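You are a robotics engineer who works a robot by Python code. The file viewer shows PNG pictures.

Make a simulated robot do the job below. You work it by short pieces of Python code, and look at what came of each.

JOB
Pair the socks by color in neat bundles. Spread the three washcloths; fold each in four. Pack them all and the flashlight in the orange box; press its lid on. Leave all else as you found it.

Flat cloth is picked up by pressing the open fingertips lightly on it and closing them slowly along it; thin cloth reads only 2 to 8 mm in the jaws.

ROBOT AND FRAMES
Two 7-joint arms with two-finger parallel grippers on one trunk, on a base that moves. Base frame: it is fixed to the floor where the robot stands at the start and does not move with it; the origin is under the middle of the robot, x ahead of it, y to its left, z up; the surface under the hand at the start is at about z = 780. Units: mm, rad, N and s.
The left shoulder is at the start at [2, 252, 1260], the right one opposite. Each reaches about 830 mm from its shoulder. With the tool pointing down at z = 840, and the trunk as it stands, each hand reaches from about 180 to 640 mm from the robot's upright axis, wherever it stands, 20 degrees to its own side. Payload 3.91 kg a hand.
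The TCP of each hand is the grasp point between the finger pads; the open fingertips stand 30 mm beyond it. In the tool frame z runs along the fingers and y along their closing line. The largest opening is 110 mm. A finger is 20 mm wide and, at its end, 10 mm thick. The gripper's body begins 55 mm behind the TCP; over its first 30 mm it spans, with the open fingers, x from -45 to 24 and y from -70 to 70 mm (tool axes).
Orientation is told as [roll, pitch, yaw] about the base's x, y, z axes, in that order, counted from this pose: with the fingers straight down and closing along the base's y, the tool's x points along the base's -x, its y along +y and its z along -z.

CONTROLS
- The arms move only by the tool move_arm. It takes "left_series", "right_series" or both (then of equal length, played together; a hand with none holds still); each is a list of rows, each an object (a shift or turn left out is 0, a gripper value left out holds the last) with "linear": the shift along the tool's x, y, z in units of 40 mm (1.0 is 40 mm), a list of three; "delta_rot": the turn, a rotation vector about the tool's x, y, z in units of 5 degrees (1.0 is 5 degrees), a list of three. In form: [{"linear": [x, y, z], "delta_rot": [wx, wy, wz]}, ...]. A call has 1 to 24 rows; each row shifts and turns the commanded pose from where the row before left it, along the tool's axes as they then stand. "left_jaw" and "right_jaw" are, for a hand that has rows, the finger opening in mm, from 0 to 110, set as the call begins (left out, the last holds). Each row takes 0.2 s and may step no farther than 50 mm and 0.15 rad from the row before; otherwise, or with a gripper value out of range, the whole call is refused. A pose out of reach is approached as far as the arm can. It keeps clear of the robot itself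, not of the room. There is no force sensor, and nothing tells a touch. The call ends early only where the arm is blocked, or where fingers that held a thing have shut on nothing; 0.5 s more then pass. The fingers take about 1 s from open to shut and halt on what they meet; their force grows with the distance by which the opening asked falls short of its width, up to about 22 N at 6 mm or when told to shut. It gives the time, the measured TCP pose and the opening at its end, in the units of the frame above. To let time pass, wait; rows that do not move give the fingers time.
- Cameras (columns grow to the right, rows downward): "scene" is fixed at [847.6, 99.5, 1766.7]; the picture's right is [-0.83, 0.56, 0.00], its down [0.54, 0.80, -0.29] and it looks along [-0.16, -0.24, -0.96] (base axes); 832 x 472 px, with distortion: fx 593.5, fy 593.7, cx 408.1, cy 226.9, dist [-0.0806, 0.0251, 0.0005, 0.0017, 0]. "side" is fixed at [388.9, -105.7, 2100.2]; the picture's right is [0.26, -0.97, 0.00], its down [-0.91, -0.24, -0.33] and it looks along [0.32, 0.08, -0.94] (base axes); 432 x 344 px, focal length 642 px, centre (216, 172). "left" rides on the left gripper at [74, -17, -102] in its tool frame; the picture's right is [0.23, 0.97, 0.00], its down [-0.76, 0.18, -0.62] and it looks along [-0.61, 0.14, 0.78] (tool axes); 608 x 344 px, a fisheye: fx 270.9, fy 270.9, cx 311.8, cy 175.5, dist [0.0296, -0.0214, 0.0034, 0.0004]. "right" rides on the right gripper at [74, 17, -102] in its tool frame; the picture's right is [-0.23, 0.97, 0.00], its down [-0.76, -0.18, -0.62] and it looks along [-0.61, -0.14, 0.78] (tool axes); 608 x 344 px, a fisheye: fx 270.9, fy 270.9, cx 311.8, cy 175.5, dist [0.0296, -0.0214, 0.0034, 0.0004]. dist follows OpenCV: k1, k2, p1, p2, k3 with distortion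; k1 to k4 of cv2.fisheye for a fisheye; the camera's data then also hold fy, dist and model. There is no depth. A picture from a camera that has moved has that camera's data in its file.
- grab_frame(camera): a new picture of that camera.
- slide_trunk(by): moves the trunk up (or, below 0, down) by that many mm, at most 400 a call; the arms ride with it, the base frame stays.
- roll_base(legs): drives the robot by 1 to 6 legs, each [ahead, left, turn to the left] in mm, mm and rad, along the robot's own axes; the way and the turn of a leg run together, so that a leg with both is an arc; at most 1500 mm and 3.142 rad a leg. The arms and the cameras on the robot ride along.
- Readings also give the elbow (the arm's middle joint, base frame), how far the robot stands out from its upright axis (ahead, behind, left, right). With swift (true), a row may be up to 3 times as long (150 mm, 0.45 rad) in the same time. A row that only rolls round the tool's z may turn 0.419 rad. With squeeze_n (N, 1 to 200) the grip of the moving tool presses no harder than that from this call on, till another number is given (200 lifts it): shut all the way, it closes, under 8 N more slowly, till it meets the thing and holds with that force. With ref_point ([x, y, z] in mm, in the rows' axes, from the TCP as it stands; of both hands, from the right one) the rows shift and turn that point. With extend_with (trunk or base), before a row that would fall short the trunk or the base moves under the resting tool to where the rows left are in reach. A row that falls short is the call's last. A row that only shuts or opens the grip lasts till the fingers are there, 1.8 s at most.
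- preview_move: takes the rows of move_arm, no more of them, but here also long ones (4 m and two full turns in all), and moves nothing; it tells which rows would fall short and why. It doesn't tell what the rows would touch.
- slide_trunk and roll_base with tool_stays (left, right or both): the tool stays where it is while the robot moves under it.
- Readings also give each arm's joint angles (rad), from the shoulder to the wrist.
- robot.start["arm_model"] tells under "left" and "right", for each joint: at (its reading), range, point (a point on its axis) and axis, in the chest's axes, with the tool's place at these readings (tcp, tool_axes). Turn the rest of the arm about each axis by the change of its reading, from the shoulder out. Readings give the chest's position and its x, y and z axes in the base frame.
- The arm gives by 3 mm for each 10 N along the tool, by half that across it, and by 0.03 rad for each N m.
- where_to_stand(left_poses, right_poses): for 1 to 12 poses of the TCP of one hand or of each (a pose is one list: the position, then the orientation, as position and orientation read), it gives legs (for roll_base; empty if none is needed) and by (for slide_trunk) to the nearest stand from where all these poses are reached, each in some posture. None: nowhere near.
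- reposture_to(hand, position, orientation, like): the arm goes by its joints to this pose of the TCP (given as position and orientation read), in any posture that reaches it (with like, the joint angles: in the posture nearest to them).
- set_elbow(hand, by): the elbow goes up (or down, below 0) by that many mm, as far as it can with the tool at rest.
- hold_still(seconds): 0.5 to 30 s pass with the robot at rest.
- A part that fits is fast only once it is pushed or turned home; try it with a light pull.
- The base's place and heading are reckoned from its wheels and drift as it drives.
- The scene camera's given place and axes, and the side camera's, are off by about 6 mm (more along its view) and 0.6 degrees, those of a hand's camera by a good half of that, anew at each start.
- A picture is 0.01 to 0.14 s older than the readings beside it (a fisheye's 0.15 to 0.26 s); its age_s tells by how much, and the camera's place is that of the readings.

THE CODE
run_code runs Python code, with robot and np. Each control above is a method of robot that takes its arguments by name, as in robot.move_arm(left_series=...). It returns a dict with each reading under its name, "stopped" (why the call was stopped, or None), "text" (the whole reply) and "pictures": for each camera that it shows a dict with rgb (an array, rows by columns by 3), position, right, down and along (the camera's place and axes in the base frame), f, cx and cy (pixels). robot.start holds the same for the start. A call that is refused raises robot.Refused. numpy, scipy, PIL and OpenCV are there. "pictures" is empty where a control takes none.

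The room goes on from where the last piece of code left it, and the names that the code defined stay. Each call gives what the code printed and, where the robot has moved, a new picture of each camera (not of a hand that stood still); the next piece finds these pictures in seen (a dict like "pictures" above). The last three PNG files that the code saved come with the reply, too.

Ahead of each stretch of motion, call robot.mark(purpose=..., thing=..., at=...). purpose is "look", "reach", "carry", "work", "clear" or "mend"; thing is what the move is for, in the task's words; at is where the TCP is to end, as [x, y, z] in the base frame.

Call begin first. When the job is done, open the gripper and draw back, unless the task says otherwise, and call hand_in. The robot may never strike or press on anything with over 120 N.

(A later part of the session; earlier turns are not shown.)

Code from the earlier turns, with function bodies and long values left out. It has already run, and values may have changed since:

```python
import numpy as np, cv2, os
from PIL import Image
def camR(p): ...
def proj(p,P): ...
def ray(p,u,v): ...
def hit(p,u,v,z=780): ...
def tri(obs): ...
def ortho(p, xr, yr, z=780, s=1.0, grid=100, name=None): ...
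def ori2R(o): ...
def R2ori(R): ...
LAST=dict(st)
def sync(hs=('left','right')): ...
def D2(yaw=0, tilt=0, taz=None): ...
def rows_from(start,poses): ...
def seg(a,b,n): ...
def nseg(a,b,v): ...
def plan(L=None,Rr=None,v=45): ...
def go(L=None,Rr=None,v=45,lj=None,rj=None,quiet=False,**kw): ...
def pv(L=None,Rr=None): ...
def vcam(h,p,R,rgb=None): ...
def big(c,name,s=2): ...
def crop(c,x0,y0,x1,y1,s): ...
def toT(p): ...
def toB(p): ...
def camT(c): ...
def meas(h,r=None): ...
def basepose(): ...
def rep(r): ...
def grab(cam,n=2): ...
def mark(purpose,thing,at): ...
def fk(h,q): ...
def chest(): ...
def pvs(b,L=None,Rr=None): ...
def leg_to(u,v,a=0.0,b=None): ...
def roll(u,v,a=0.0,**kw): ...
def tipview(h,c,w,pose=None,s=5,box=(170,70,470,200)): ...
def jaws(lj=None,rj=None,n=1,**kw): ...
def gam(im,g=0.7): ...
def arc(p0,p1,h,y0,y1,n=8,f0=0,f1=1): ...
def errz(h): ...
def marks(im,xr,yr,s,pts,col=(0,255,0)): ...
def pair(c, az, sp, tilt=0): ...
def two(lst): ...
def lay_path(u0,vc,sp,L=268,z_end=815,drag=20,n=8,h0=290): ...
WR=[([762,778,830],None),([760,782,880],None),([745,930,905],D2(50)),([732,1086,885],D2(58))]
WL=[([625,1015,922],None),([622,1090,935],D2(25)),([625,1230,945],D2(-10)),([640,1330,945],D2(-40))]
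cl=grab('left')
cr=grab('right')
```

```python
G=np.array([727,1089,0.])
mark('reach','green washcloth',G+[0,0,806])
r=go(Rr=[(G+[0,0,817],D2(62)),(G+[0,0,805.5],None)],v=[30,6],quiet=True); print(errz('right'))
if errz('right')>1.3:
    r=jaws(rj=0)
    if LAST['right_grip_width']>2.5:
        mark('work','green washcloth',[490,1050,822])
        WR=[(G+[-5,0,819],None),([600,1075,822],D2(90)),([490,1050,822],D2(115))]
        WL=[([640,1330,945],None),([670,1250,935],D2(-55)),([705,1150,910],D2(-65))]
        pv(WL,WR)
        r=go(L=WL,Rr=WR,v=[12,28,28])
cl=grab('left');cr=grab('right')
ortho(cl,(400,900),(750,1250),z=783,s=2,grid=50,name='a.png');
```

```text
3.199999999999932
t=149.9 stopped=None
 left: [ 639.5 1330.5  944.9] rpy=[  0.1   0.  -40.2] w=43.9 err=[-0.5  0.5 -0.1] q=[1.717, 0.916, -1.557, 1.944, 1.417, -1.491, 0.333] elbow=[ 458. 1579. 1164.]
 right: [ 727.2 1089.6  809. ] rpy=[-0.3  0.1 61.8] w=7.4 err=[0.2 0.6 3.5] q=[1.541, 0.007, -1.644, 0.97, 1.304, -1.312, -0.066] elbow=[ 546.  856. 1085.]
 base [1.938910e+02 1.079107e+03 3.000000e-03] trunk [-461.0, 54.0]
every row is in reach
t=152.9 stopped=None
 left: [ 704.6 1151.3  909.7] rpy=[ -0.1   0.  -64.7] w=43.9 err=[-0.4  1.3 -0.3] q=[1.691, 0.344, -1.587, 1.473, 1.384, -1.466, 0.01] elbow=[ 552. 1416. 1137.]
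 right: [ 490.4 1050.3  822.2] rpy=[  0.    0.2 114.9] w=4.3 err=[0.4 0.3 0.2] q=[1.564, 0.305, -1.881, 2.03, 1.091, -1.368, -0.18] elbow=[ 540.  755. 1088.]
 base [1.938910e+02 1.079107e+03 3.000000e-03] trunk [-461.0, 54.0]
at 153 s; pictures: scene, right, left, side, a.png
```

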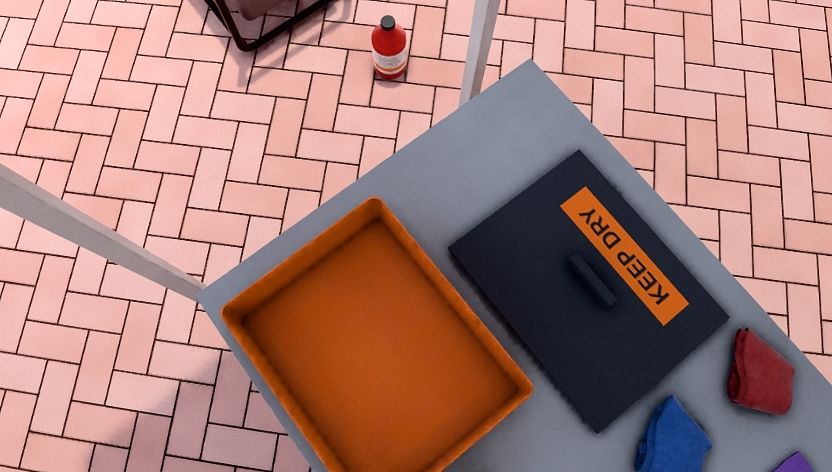

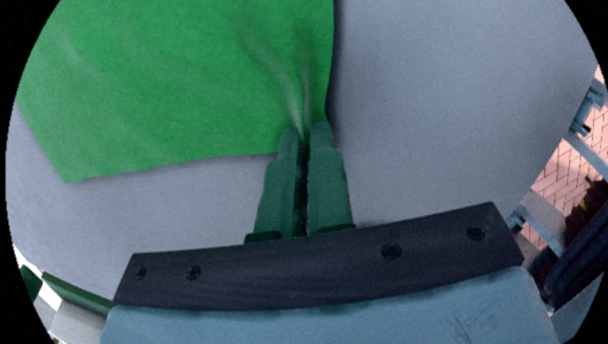

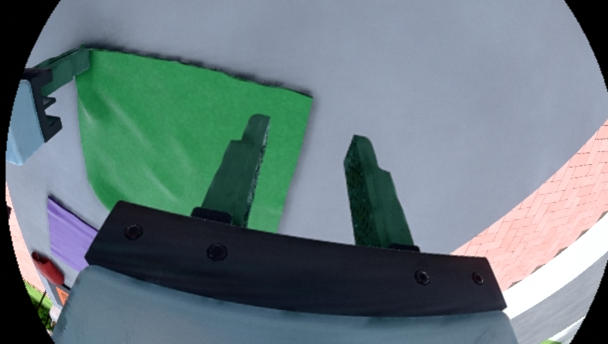

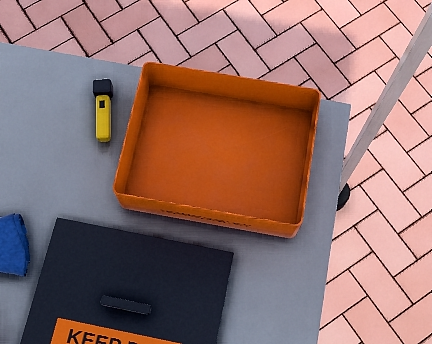

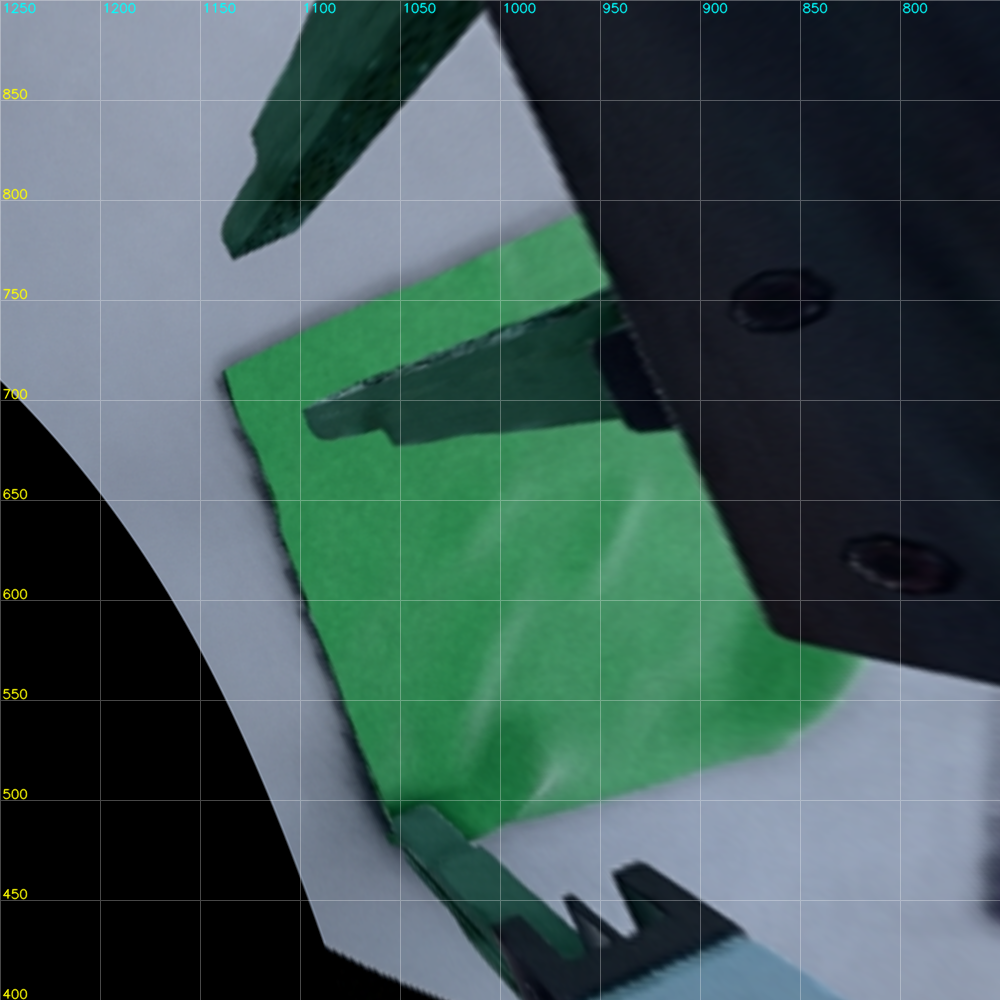

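```python
G=np.array([687.5,1118,0.]); e=np.array([-0.94,-0.34,0])
mark('reach','green washcloth',G+[0,0,809])
r=go(L=[(G+[0,0,821],D2(-70)),(G+[0,0,809],None)],v=[30,6],quiet=True); print(errz('left'))
if errz('left')>1.3:
    r=go(L=[(G+e*19+[0,0,809],None)]*4,v=30,lj=0)
dv=meas('left')[0]-meas('right')[0]-[8,5,0]; print('true spacing',np.linalg.norm(dv[:2]),np.degrees(np.arctan2(dv[1],dv[0]))-90)
def pair(c,az,sp,tilt=0,flip=0):
    c=np.array(c,float); a=np.radians(az); t=np.array([-np.sin(a),np.cos(a),0]); o=np.array([4,2.5,1.5])
    return (c+t*sp/2+o,D2(az,tilt)),(c-t*sp/2-o,D2(az+flip,tilt,az))
WL,WR=two([pair([590,1070,870],-68,178,flip=183),pair([650,1020,1000],-40,178,flip=181),pair([745,950,1115],0,178,flip=180)])
pv(WL,WR);
```

```text
4.599999999999909
t=155.8 stopped=None
 left: [ 669.5 1110.6  813.8] rpy=[  0.   -0.2 -70.1] w=5.8 err=[-0.2 -1.   4.8] q=[1.55, 0.232, -1.693, 1.403, 1.26, -1.319, 0.007] elbow=[ 545. 1380. 1088.]
 right: [ 489.5 1050.3  822. ] rpy=[  0.    0.2 114.9] w=4.3 err=[-0.5  0.3 -0. ] q=[1.562, 0.305, -1.881, 2.03, 1.089, -1.368, -0.178] elbow=[ 540.  755. 1088.]
 base [1.938910e+02 1.079107e+03 3.000000e-03] trunk [-461.0, 54.0]
true spacing 180.58330895744993 -72.18525910164644
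every row is in reach
at 156 s; pictures: scene, left, side
```

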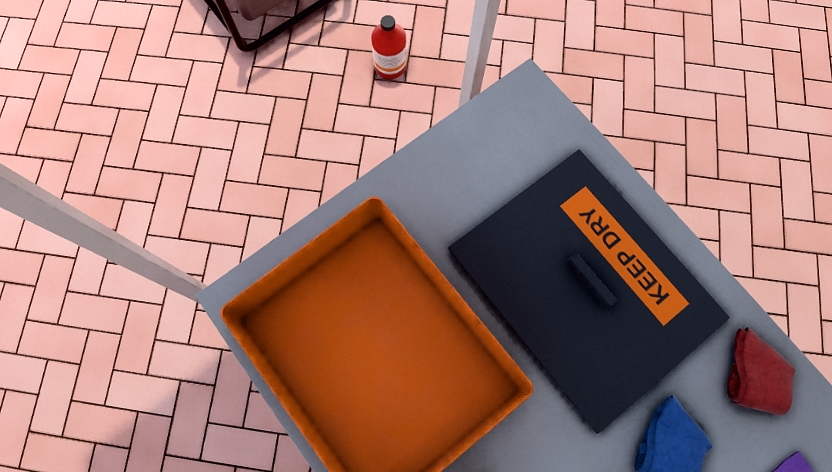

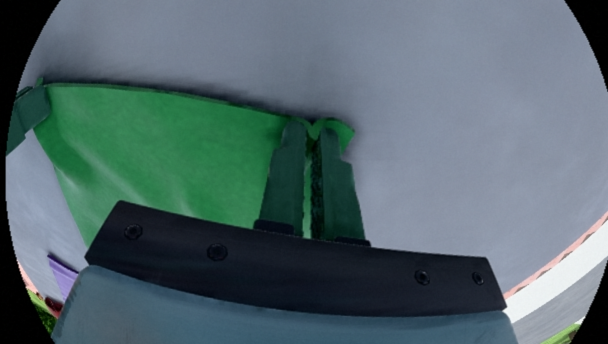

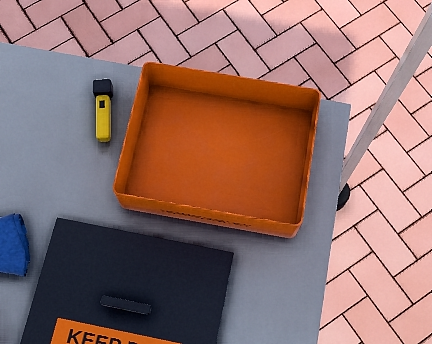

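```python
mark('work','green washcloth',[760,1030,1115])
WL,WR=two([pair([585,1072,870],-69,176,flip=184),pair([640,1015,1000],-42,176,flip=182),pair([760,938,1118],0,176,flip=180)])
r=go(L=WL,Rr=WR,v=[20,30,30])
cl=grab('left',1);cr=grab('right',1); big(cl,'a.png');big(cr,'b.png')
```

```text
t=160.0 stopped=None
 left: [ 763.5 1028.9 1119.6] rpy=[ 0.1 -0.1  0.2] w=4.3 err=[-0.5  0.4  0.1] q=[2.023, -0.166, -1.386, 0.74, 1.529, -1.772, 0.915] elbow=[ 555. 1248. 1249.]
 right: [ 756.   847.5 1117.2] rpy=[1.000e-01 4.000e-01 1.799e+02] w=4.1 err=[0.  0.  0.7] q=[2.08, 0.627, -1.546, 1.391, 1.686, -1.721, -2.368] elbow=[ 517.  657. 1257.]
 base [1.938910e+02 1.079107e+03 3.000000e-03] trunk [-461.0, 54.0]
at 160 s; pictures: scene, right, left, side, a.png, b.png
```

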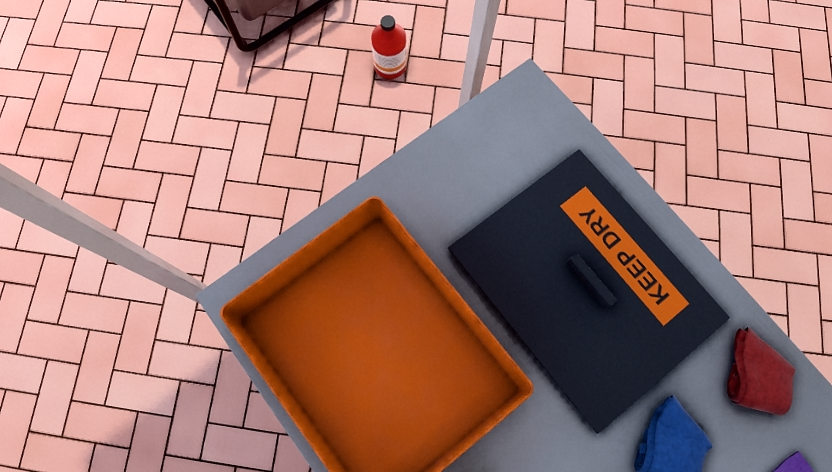

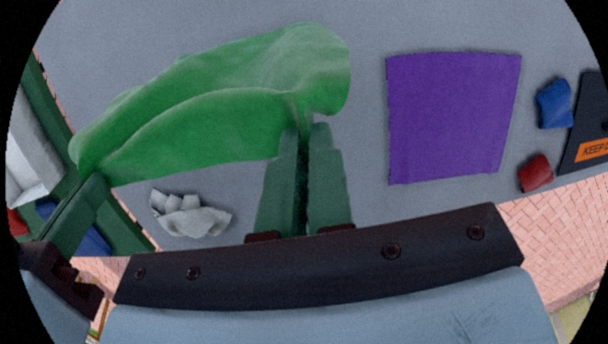

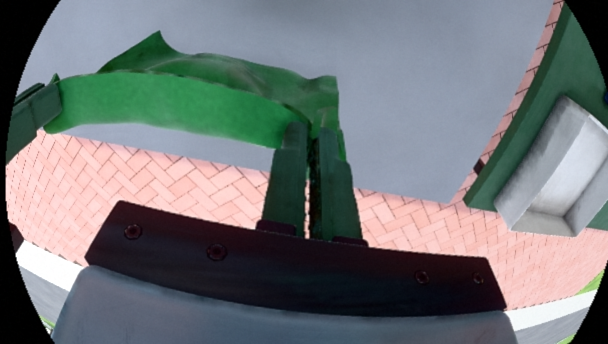

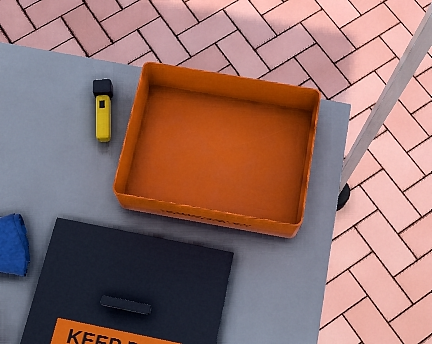

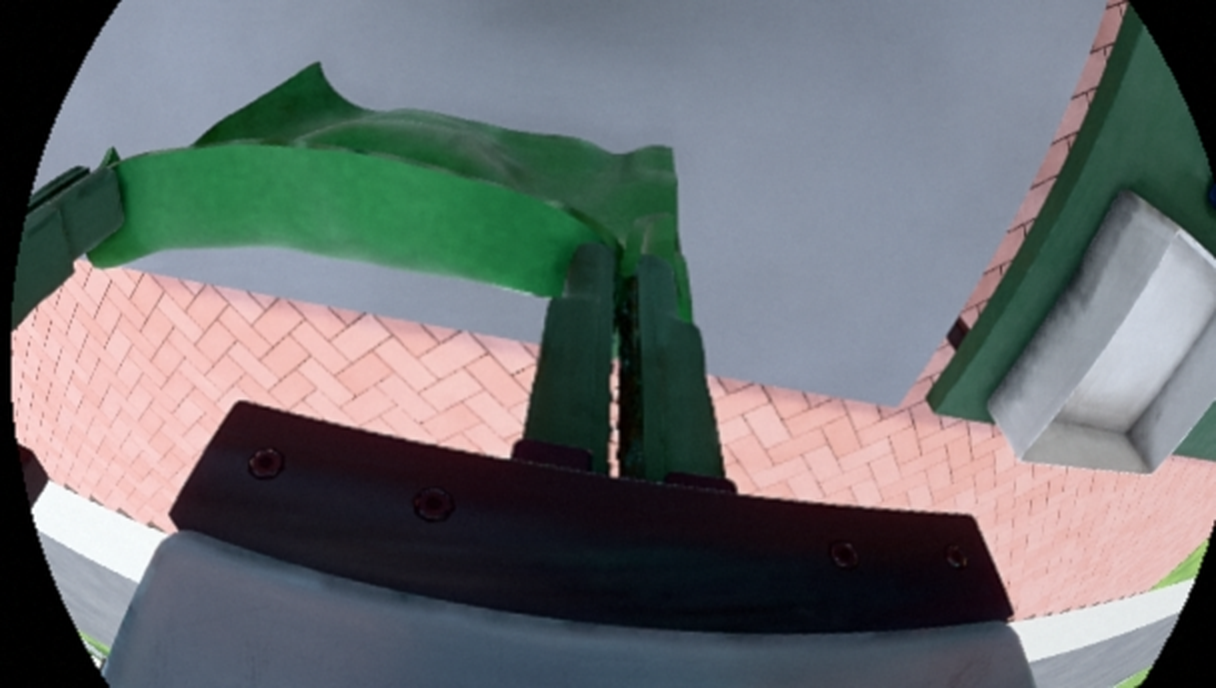

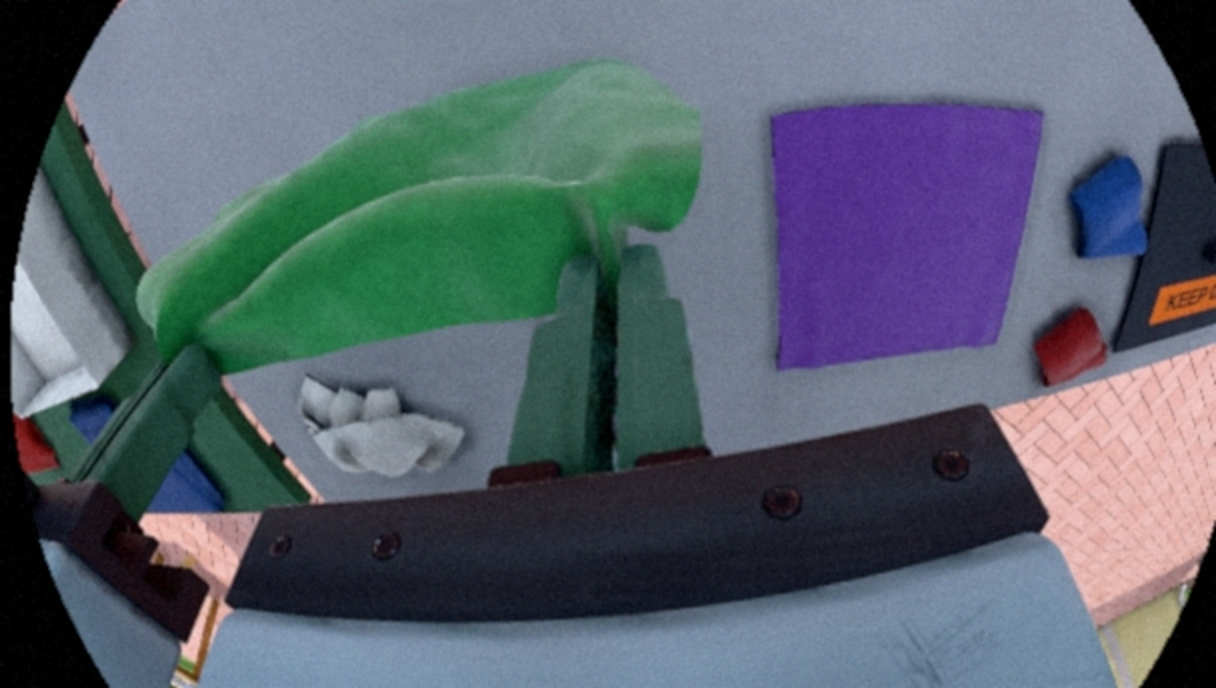

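```python
prof=[(0,1090),(30,1068),(72,1046),(115,1018),(156,987),(194,954),(228,920),(258,886),(283,853),(298,824)]
PW=[pair([772-x,938,z],0,176,flip=180) for x,z in prof]
WL,WR=two(PW); pv(WL,WR)
mark('work','green washcloth',WL[-1][0])
r=go(L=WL[:7],Rr=WR[:7],v=[30,40,48,48,48,48,48])
cl=grab('left',1);cr=grab('right',1)
ortho(cl,(400,850),(700,1150),z=783,s=2,grid=50,name='a.png');big(cr,'b.png')
```

```text
every row is in reach
t=164.9 stopped=None
 left: [ 547.8 1029.8  921.2] rpy=[-0.1 -0.1 -0.1] w=4.3 err=[-0.2  1.3 -0.3] q=[1.653, 0.106, -1.614, 1.801, 1.314, -1.56, 1.7] elbow=[ 558. 1338. 1122.]
 right: [539.7 847.8 919. ] rpy=[0.000e+00 1.000e-01 1.799e+02] w=4.1 err=[-0.3  0.3  0.5] q=[1.749, 1.004, -1.747, 2.29, 1.306, -1.398, -1.824] elbow=[ 435.  563. 1169.]
 base [1.938910e+02 1.079107e+03 3.000000e-03] trunk [-461.0, 54.0]
at 165 s; pictures: scene, right, left, side, a.png, b.png
```

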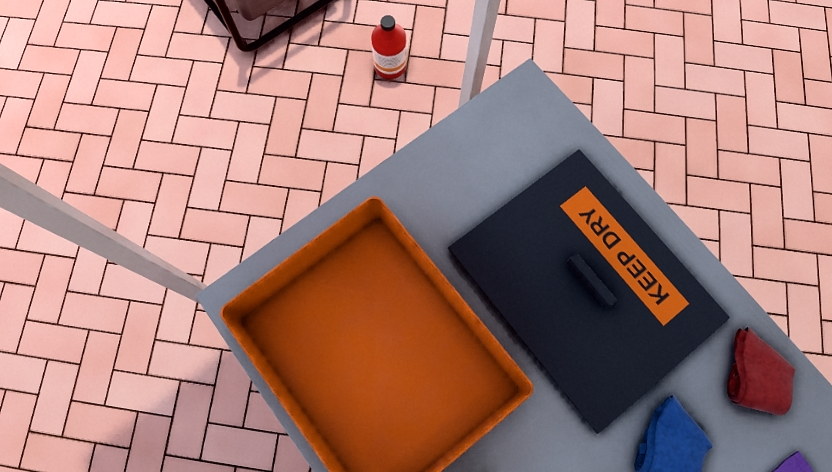

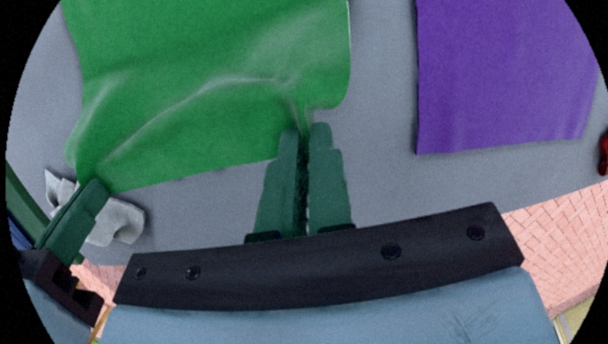

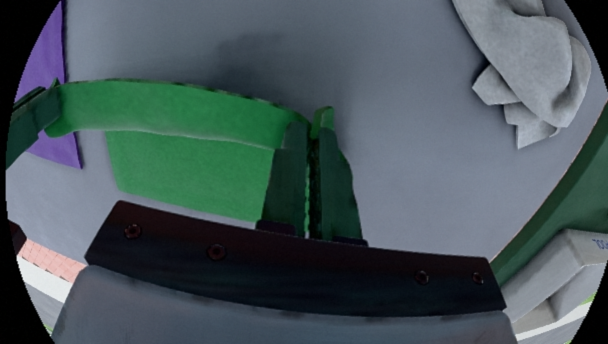

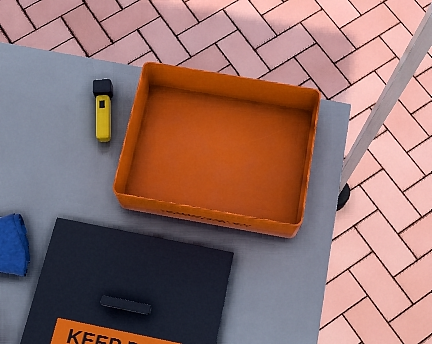

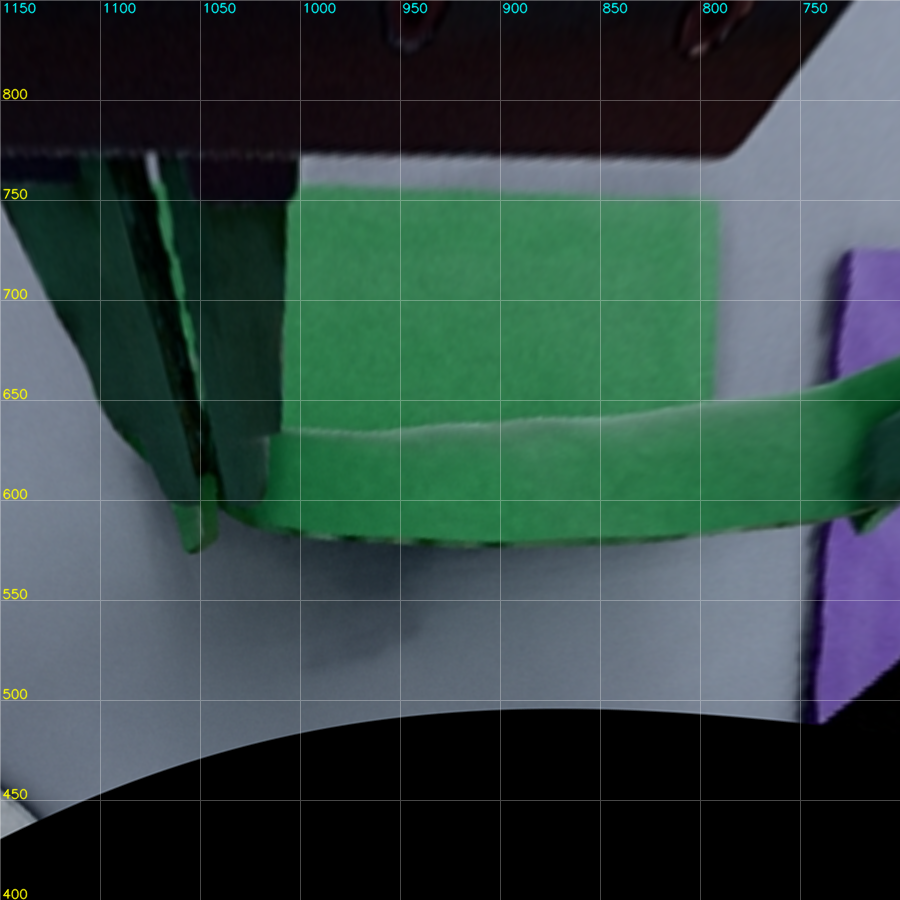

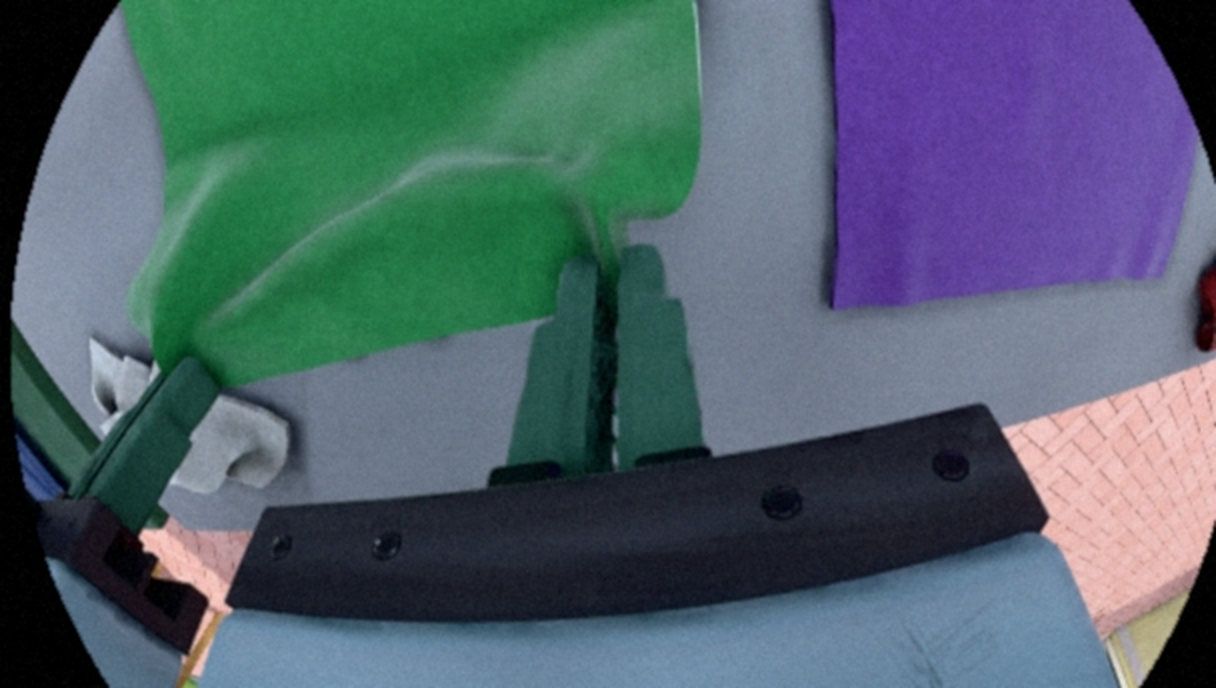

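```python
WL,WR=two([pair([x,v,z],a,177,flip=180) for x,v,z,a in((513,939,886,-1),(487,940,853,-2),(471,941,824,-2),(469,941,816,-2),(469,941,810,-2))])
r=go(L=WL,Rr=WR,v=[48,45,35,10,7])
cl=grab('left',1);cr=grab('right',1); big(cl,'a.png');big(cr,'b.png')
```

```text
t=166.3 stopped=None
 left: [ 475.9 1033.   813.7] rpy=[ 0.1 -0.2 -2.1] w=4.3 err=[-0.2  1.   2.2] q=[1.475, 0.079, -1.827, 1.845, 1.079, -1.431, 1.822] elbow=[ 536. 1330. 1061.]
 right: [461.6 850.3 812.2] rpy=[  0.    0.2 177.9] w=4.1 err=[-0.3  0.2  3.7] q=[1.491, 0.99, -1.937, 2.34, 0.887, -1.26, -1.597] elbow=[ 420.  566. 1114.]
 base [1.938910e+02 1.079107e+03 3.000000e-03] trunk [-461.0, 54.0]
at 166 s; pictures: scene, right, left, side, a.png, b.png
```

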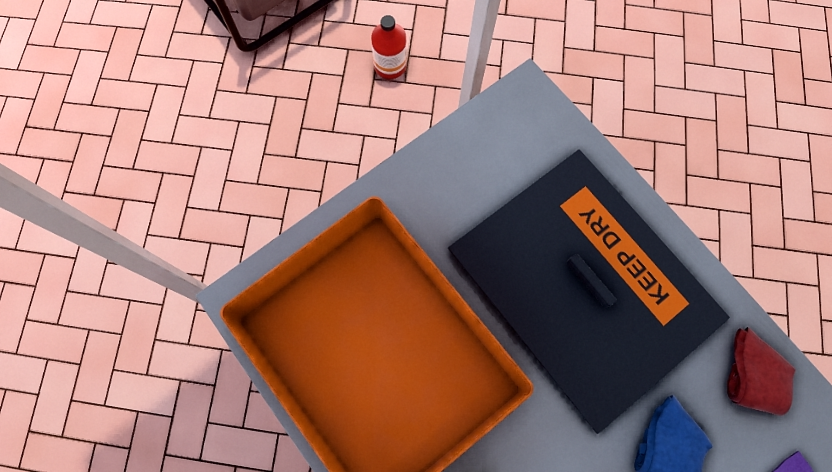

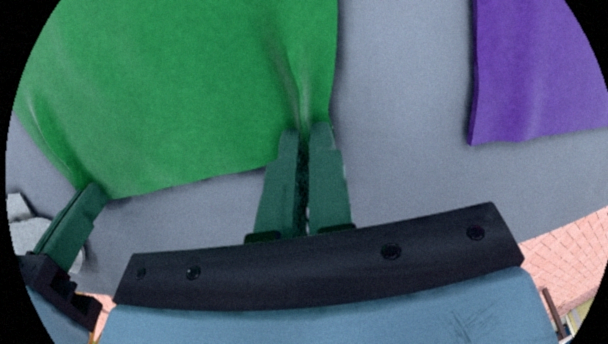

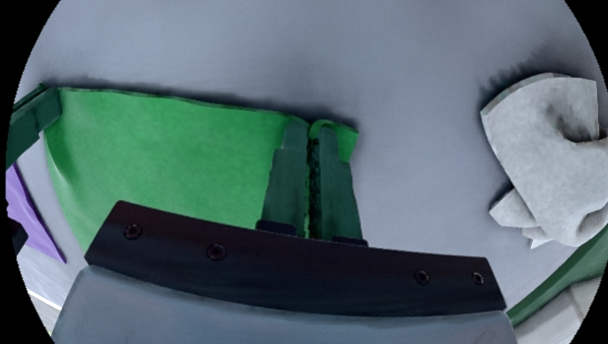

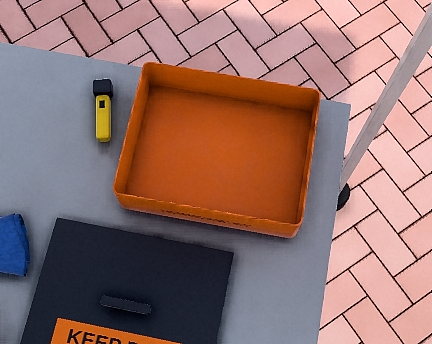

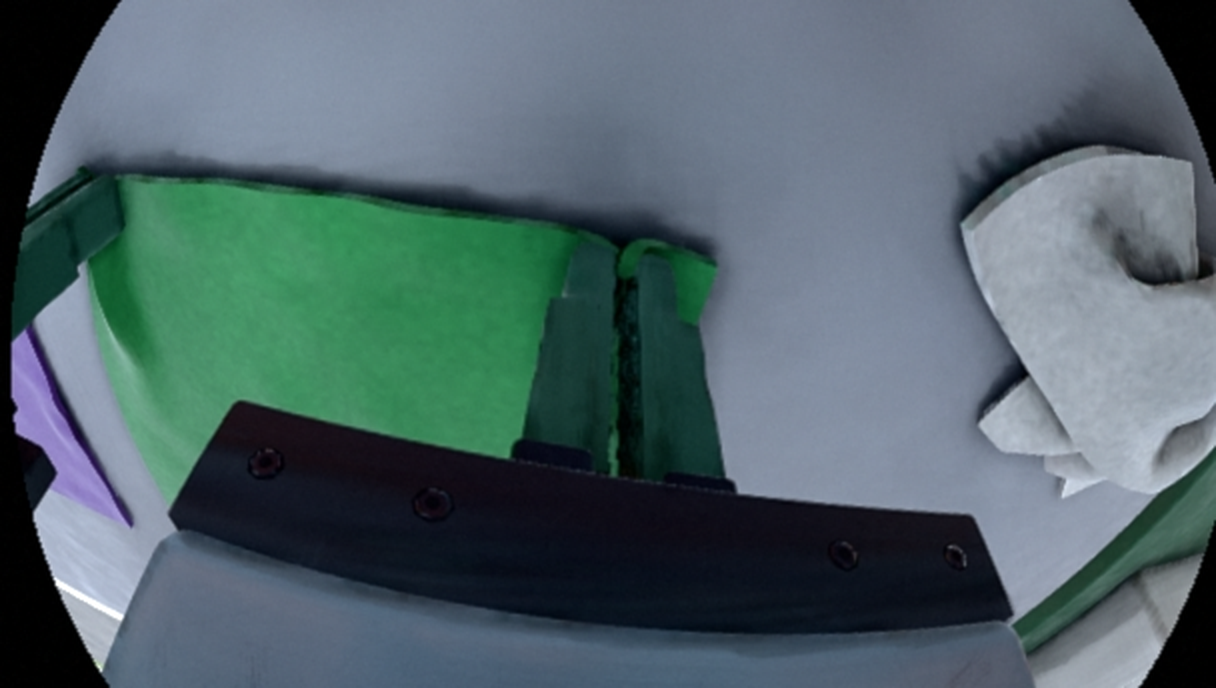

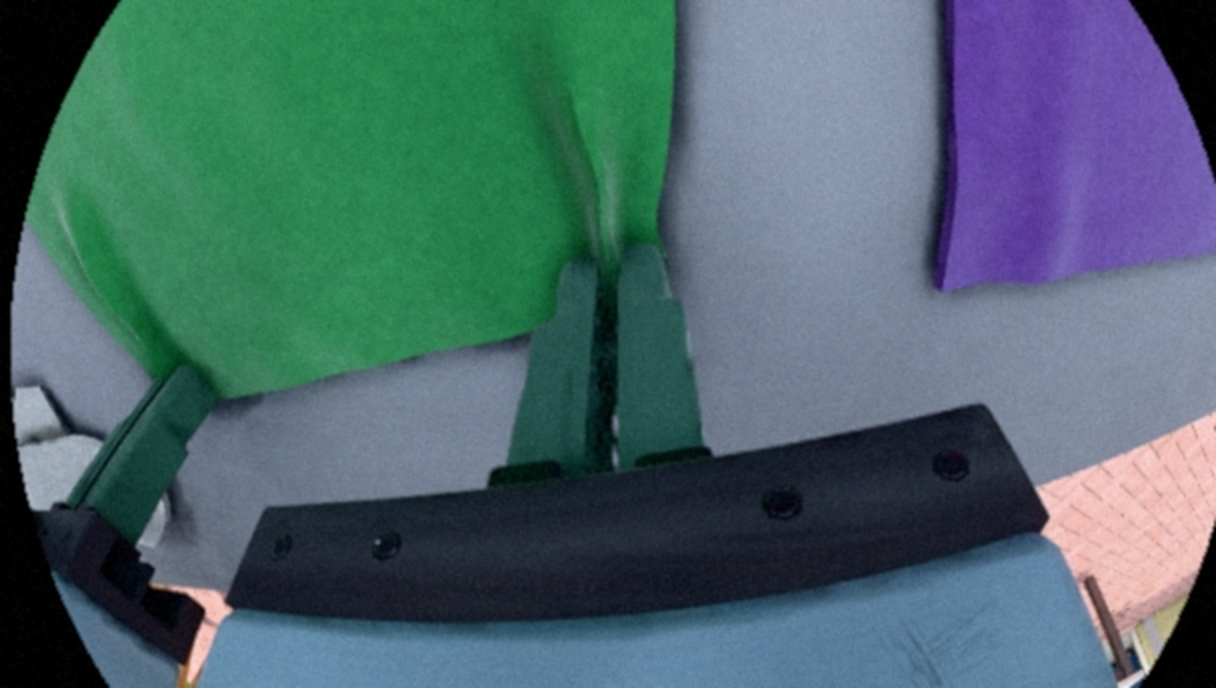

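```python
mark('clear','green washcloth',[480,1050,880])
l,_=pair([469,941,810],-2,177+38,flip=180); _,rr=pair([469,941,811],-2,177+32,flip=180)
r=go(L=[l]*3,Rr=[rr]*3,v=30,lj=44,rj=40,quiet=True)
l2,r2=pair([478,941,860],-2,212,flip=180)
r=go(L=[l2],Rr=[r2],v=25,quiet=True)
cr=grab('right'); ortho(cr,(380,650),(700,1150),z=783,s=2,grid=50,name='c.png')
mark('reach','white washcloth',[440,1130,930])
b0=basepose(); B=(105,1265); d=np.array([B[0]-b0[0],B[1]-b0[1],0])
WL=[(np.array([470,1360,940])-d,D2(-20))]; WR=[(np.array([440,1130,930])-d,D2(50))]
pv(WL,WR)
r=go(L=WL,Rr=WR,quiet=True,rj=44)
cg=grab('left'); 
r=roll(*B)
cl=grab('left');cr=grab('right'); PW0={'left':cl,'right':cr}
Image.fromarray(np.hstack([ortho(cl,(330,600),(1080,1400),z=795,s=2.4,grid=50),ortho(cr,(330,600),(1080,1400),z=795,s=2.4,grid=50)])).save('a.png')
ortho(cg,(420,850),(700,1150),z=783,s=1.6,grid=50,name='b.png');
```

```text
every row is in reach
leg [-88.61 186.03  -0.  ] took 4.800000000000011
t=177.4 stopped=stopped in leg 1: the robot was blocked (the scanner: something stands in the base's way); the commanded pose is now the measured one
 left: [ 525.4 1246.2  939.3] rpy=[  0.    0.1 -20. ] w=44.2 err=[0. 0. 0.] q=[1.763, 0.55, -1.667, 2.112, 1.384, -1.489, 1.229] elbow=[ 498. 1552. 1160.]
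 right: [ 494.8 1015.8  930.4] rpy=[ 0.   0.1 50. ] w=44.2 err=[0. 0. 0.] q=[1.552, 0.695, -1.494, 2.264, 1.271, -1.628, 0.675] elbow=[ 459.  710. 1112.]
 base [ 1.623590e+02  1.151421e+03 -4.000000e-03] trunk [-460.0, 54.0]
at 177 s; pictures: scene, right, left, side, c.png, a.png, b.png
```

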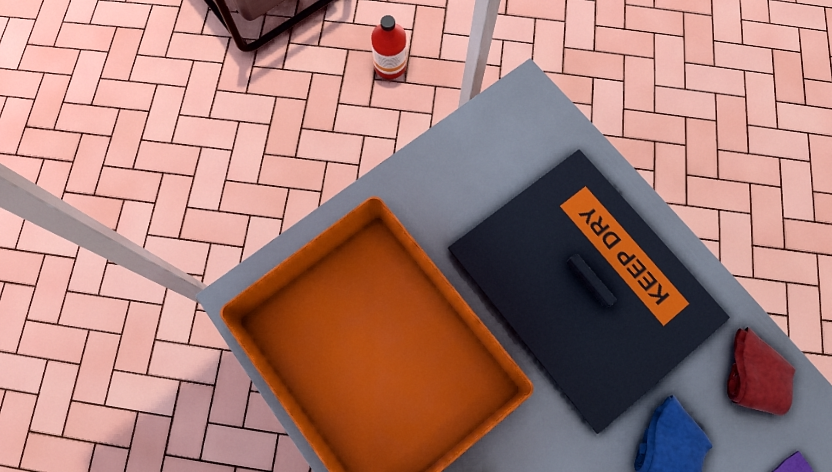

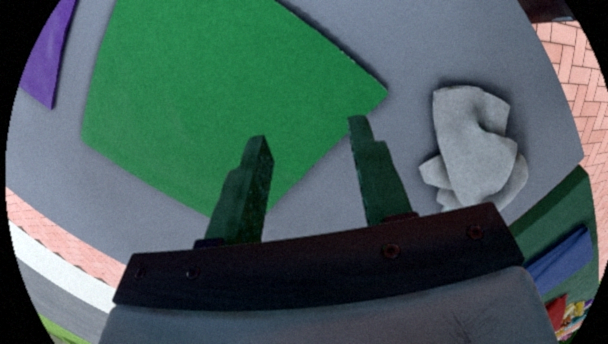

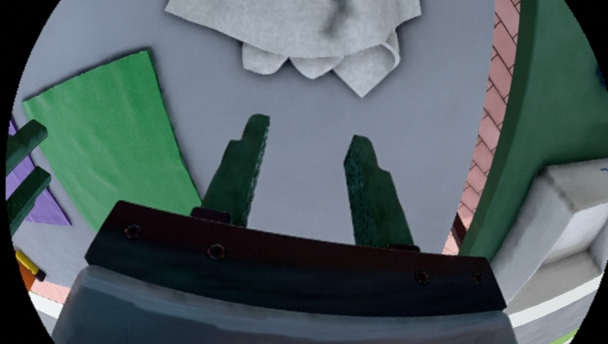

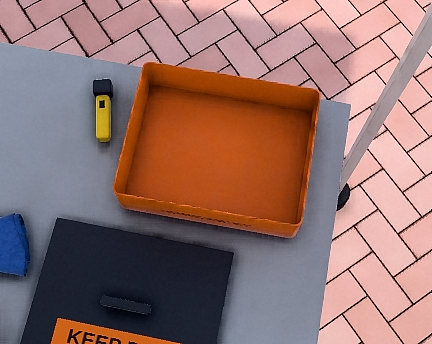

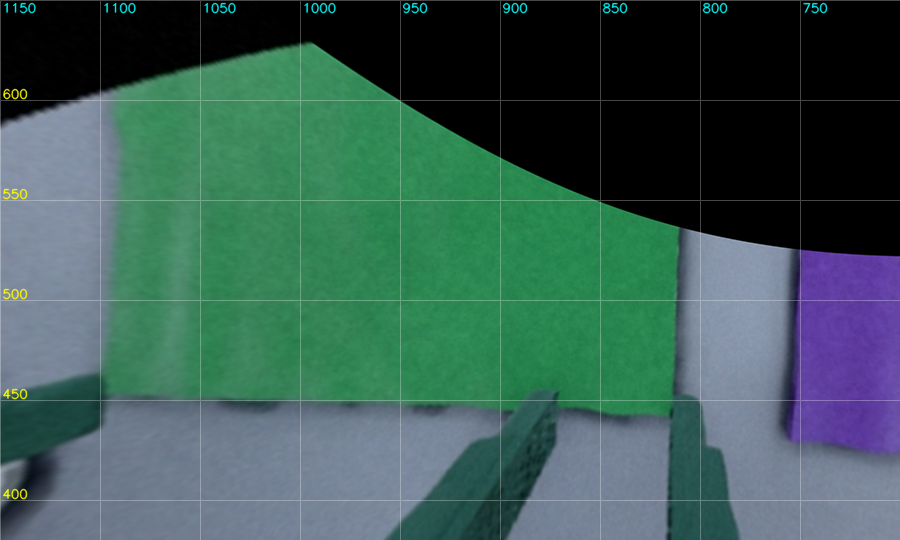

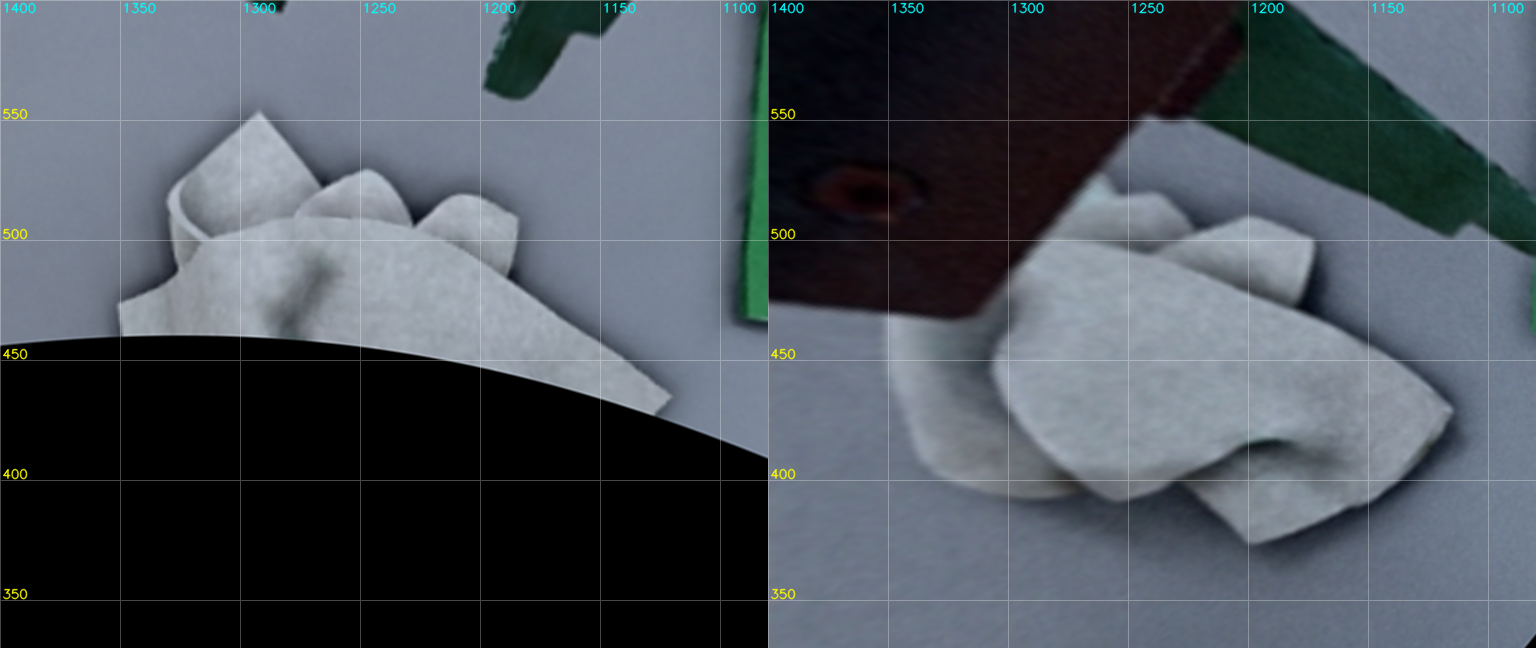

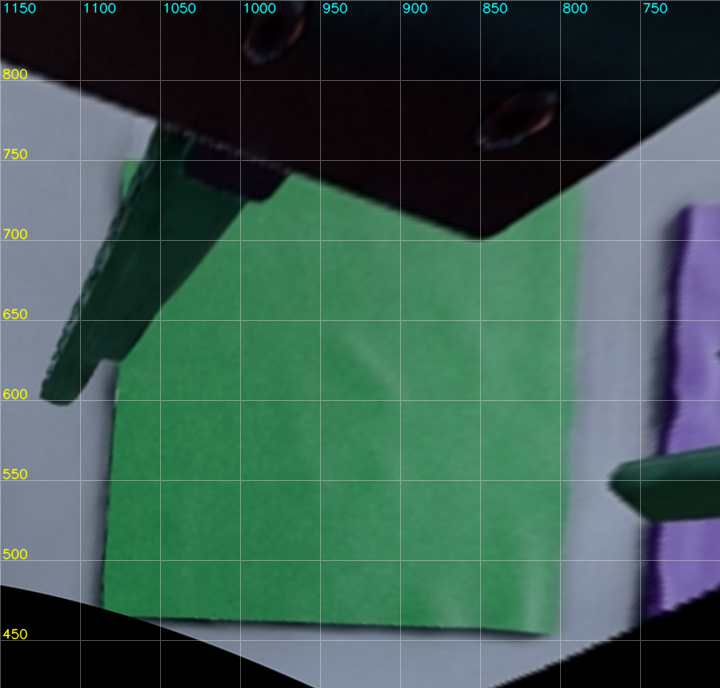

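```python
WL=[([455,1345,905],D2(10))]; WR=[([425,1135,905],D2(-25))]
pv(WL,WR)
r=go(L=WL,Rr=WR)
cl=grab('left',3);cr=grab('right',3); PW1={'left':cl,'right':cr}
Image.fromarray(np.hstack([ortho(cl,(330,600),(1080,1400),z=795,s=2.4,grid=50),ortho(cr,(330,600),(1080,1400),z=795,s=2.4,grid=50)])).save('a.png')
Image.fromarray(crop(cl,100,0,420,200,4.5)).save('b.png');Image.fromarray(gam(crop(cr,220,0,560,220,4.2))).save('c.png')
```

```text
every row is in reach
t=179.9 stopped=None
 left: [ 455.3 1344.3  905.4] rpy=[ 0.   0.1 10. ] w=44.2 err=[ 0.3 -0.7  0.4] q=[1.634, 0.911, -1.723, 2.423, 1.19, -1.461, 1.723] elbow=[ 421. 1649. 1140.]
 right: [ 425.1 1135.2  904.7] rpy=[ -0.2  -0.1 -25. ] w=44.2 err=[ 0.1  0.2 -0.3] q=[1.436, 0.278, -1.564, 2.204, 1.136, -1.737, 2.323] elbow=[ 495.  837. 1057.]
 base [ 1.623530e+02  1.151321e+03 -4.000000e-03] trunk [-460.0, 54.0]
at 180 s; pictures: scene, right, left, side, a.png, b.png, c.png
```

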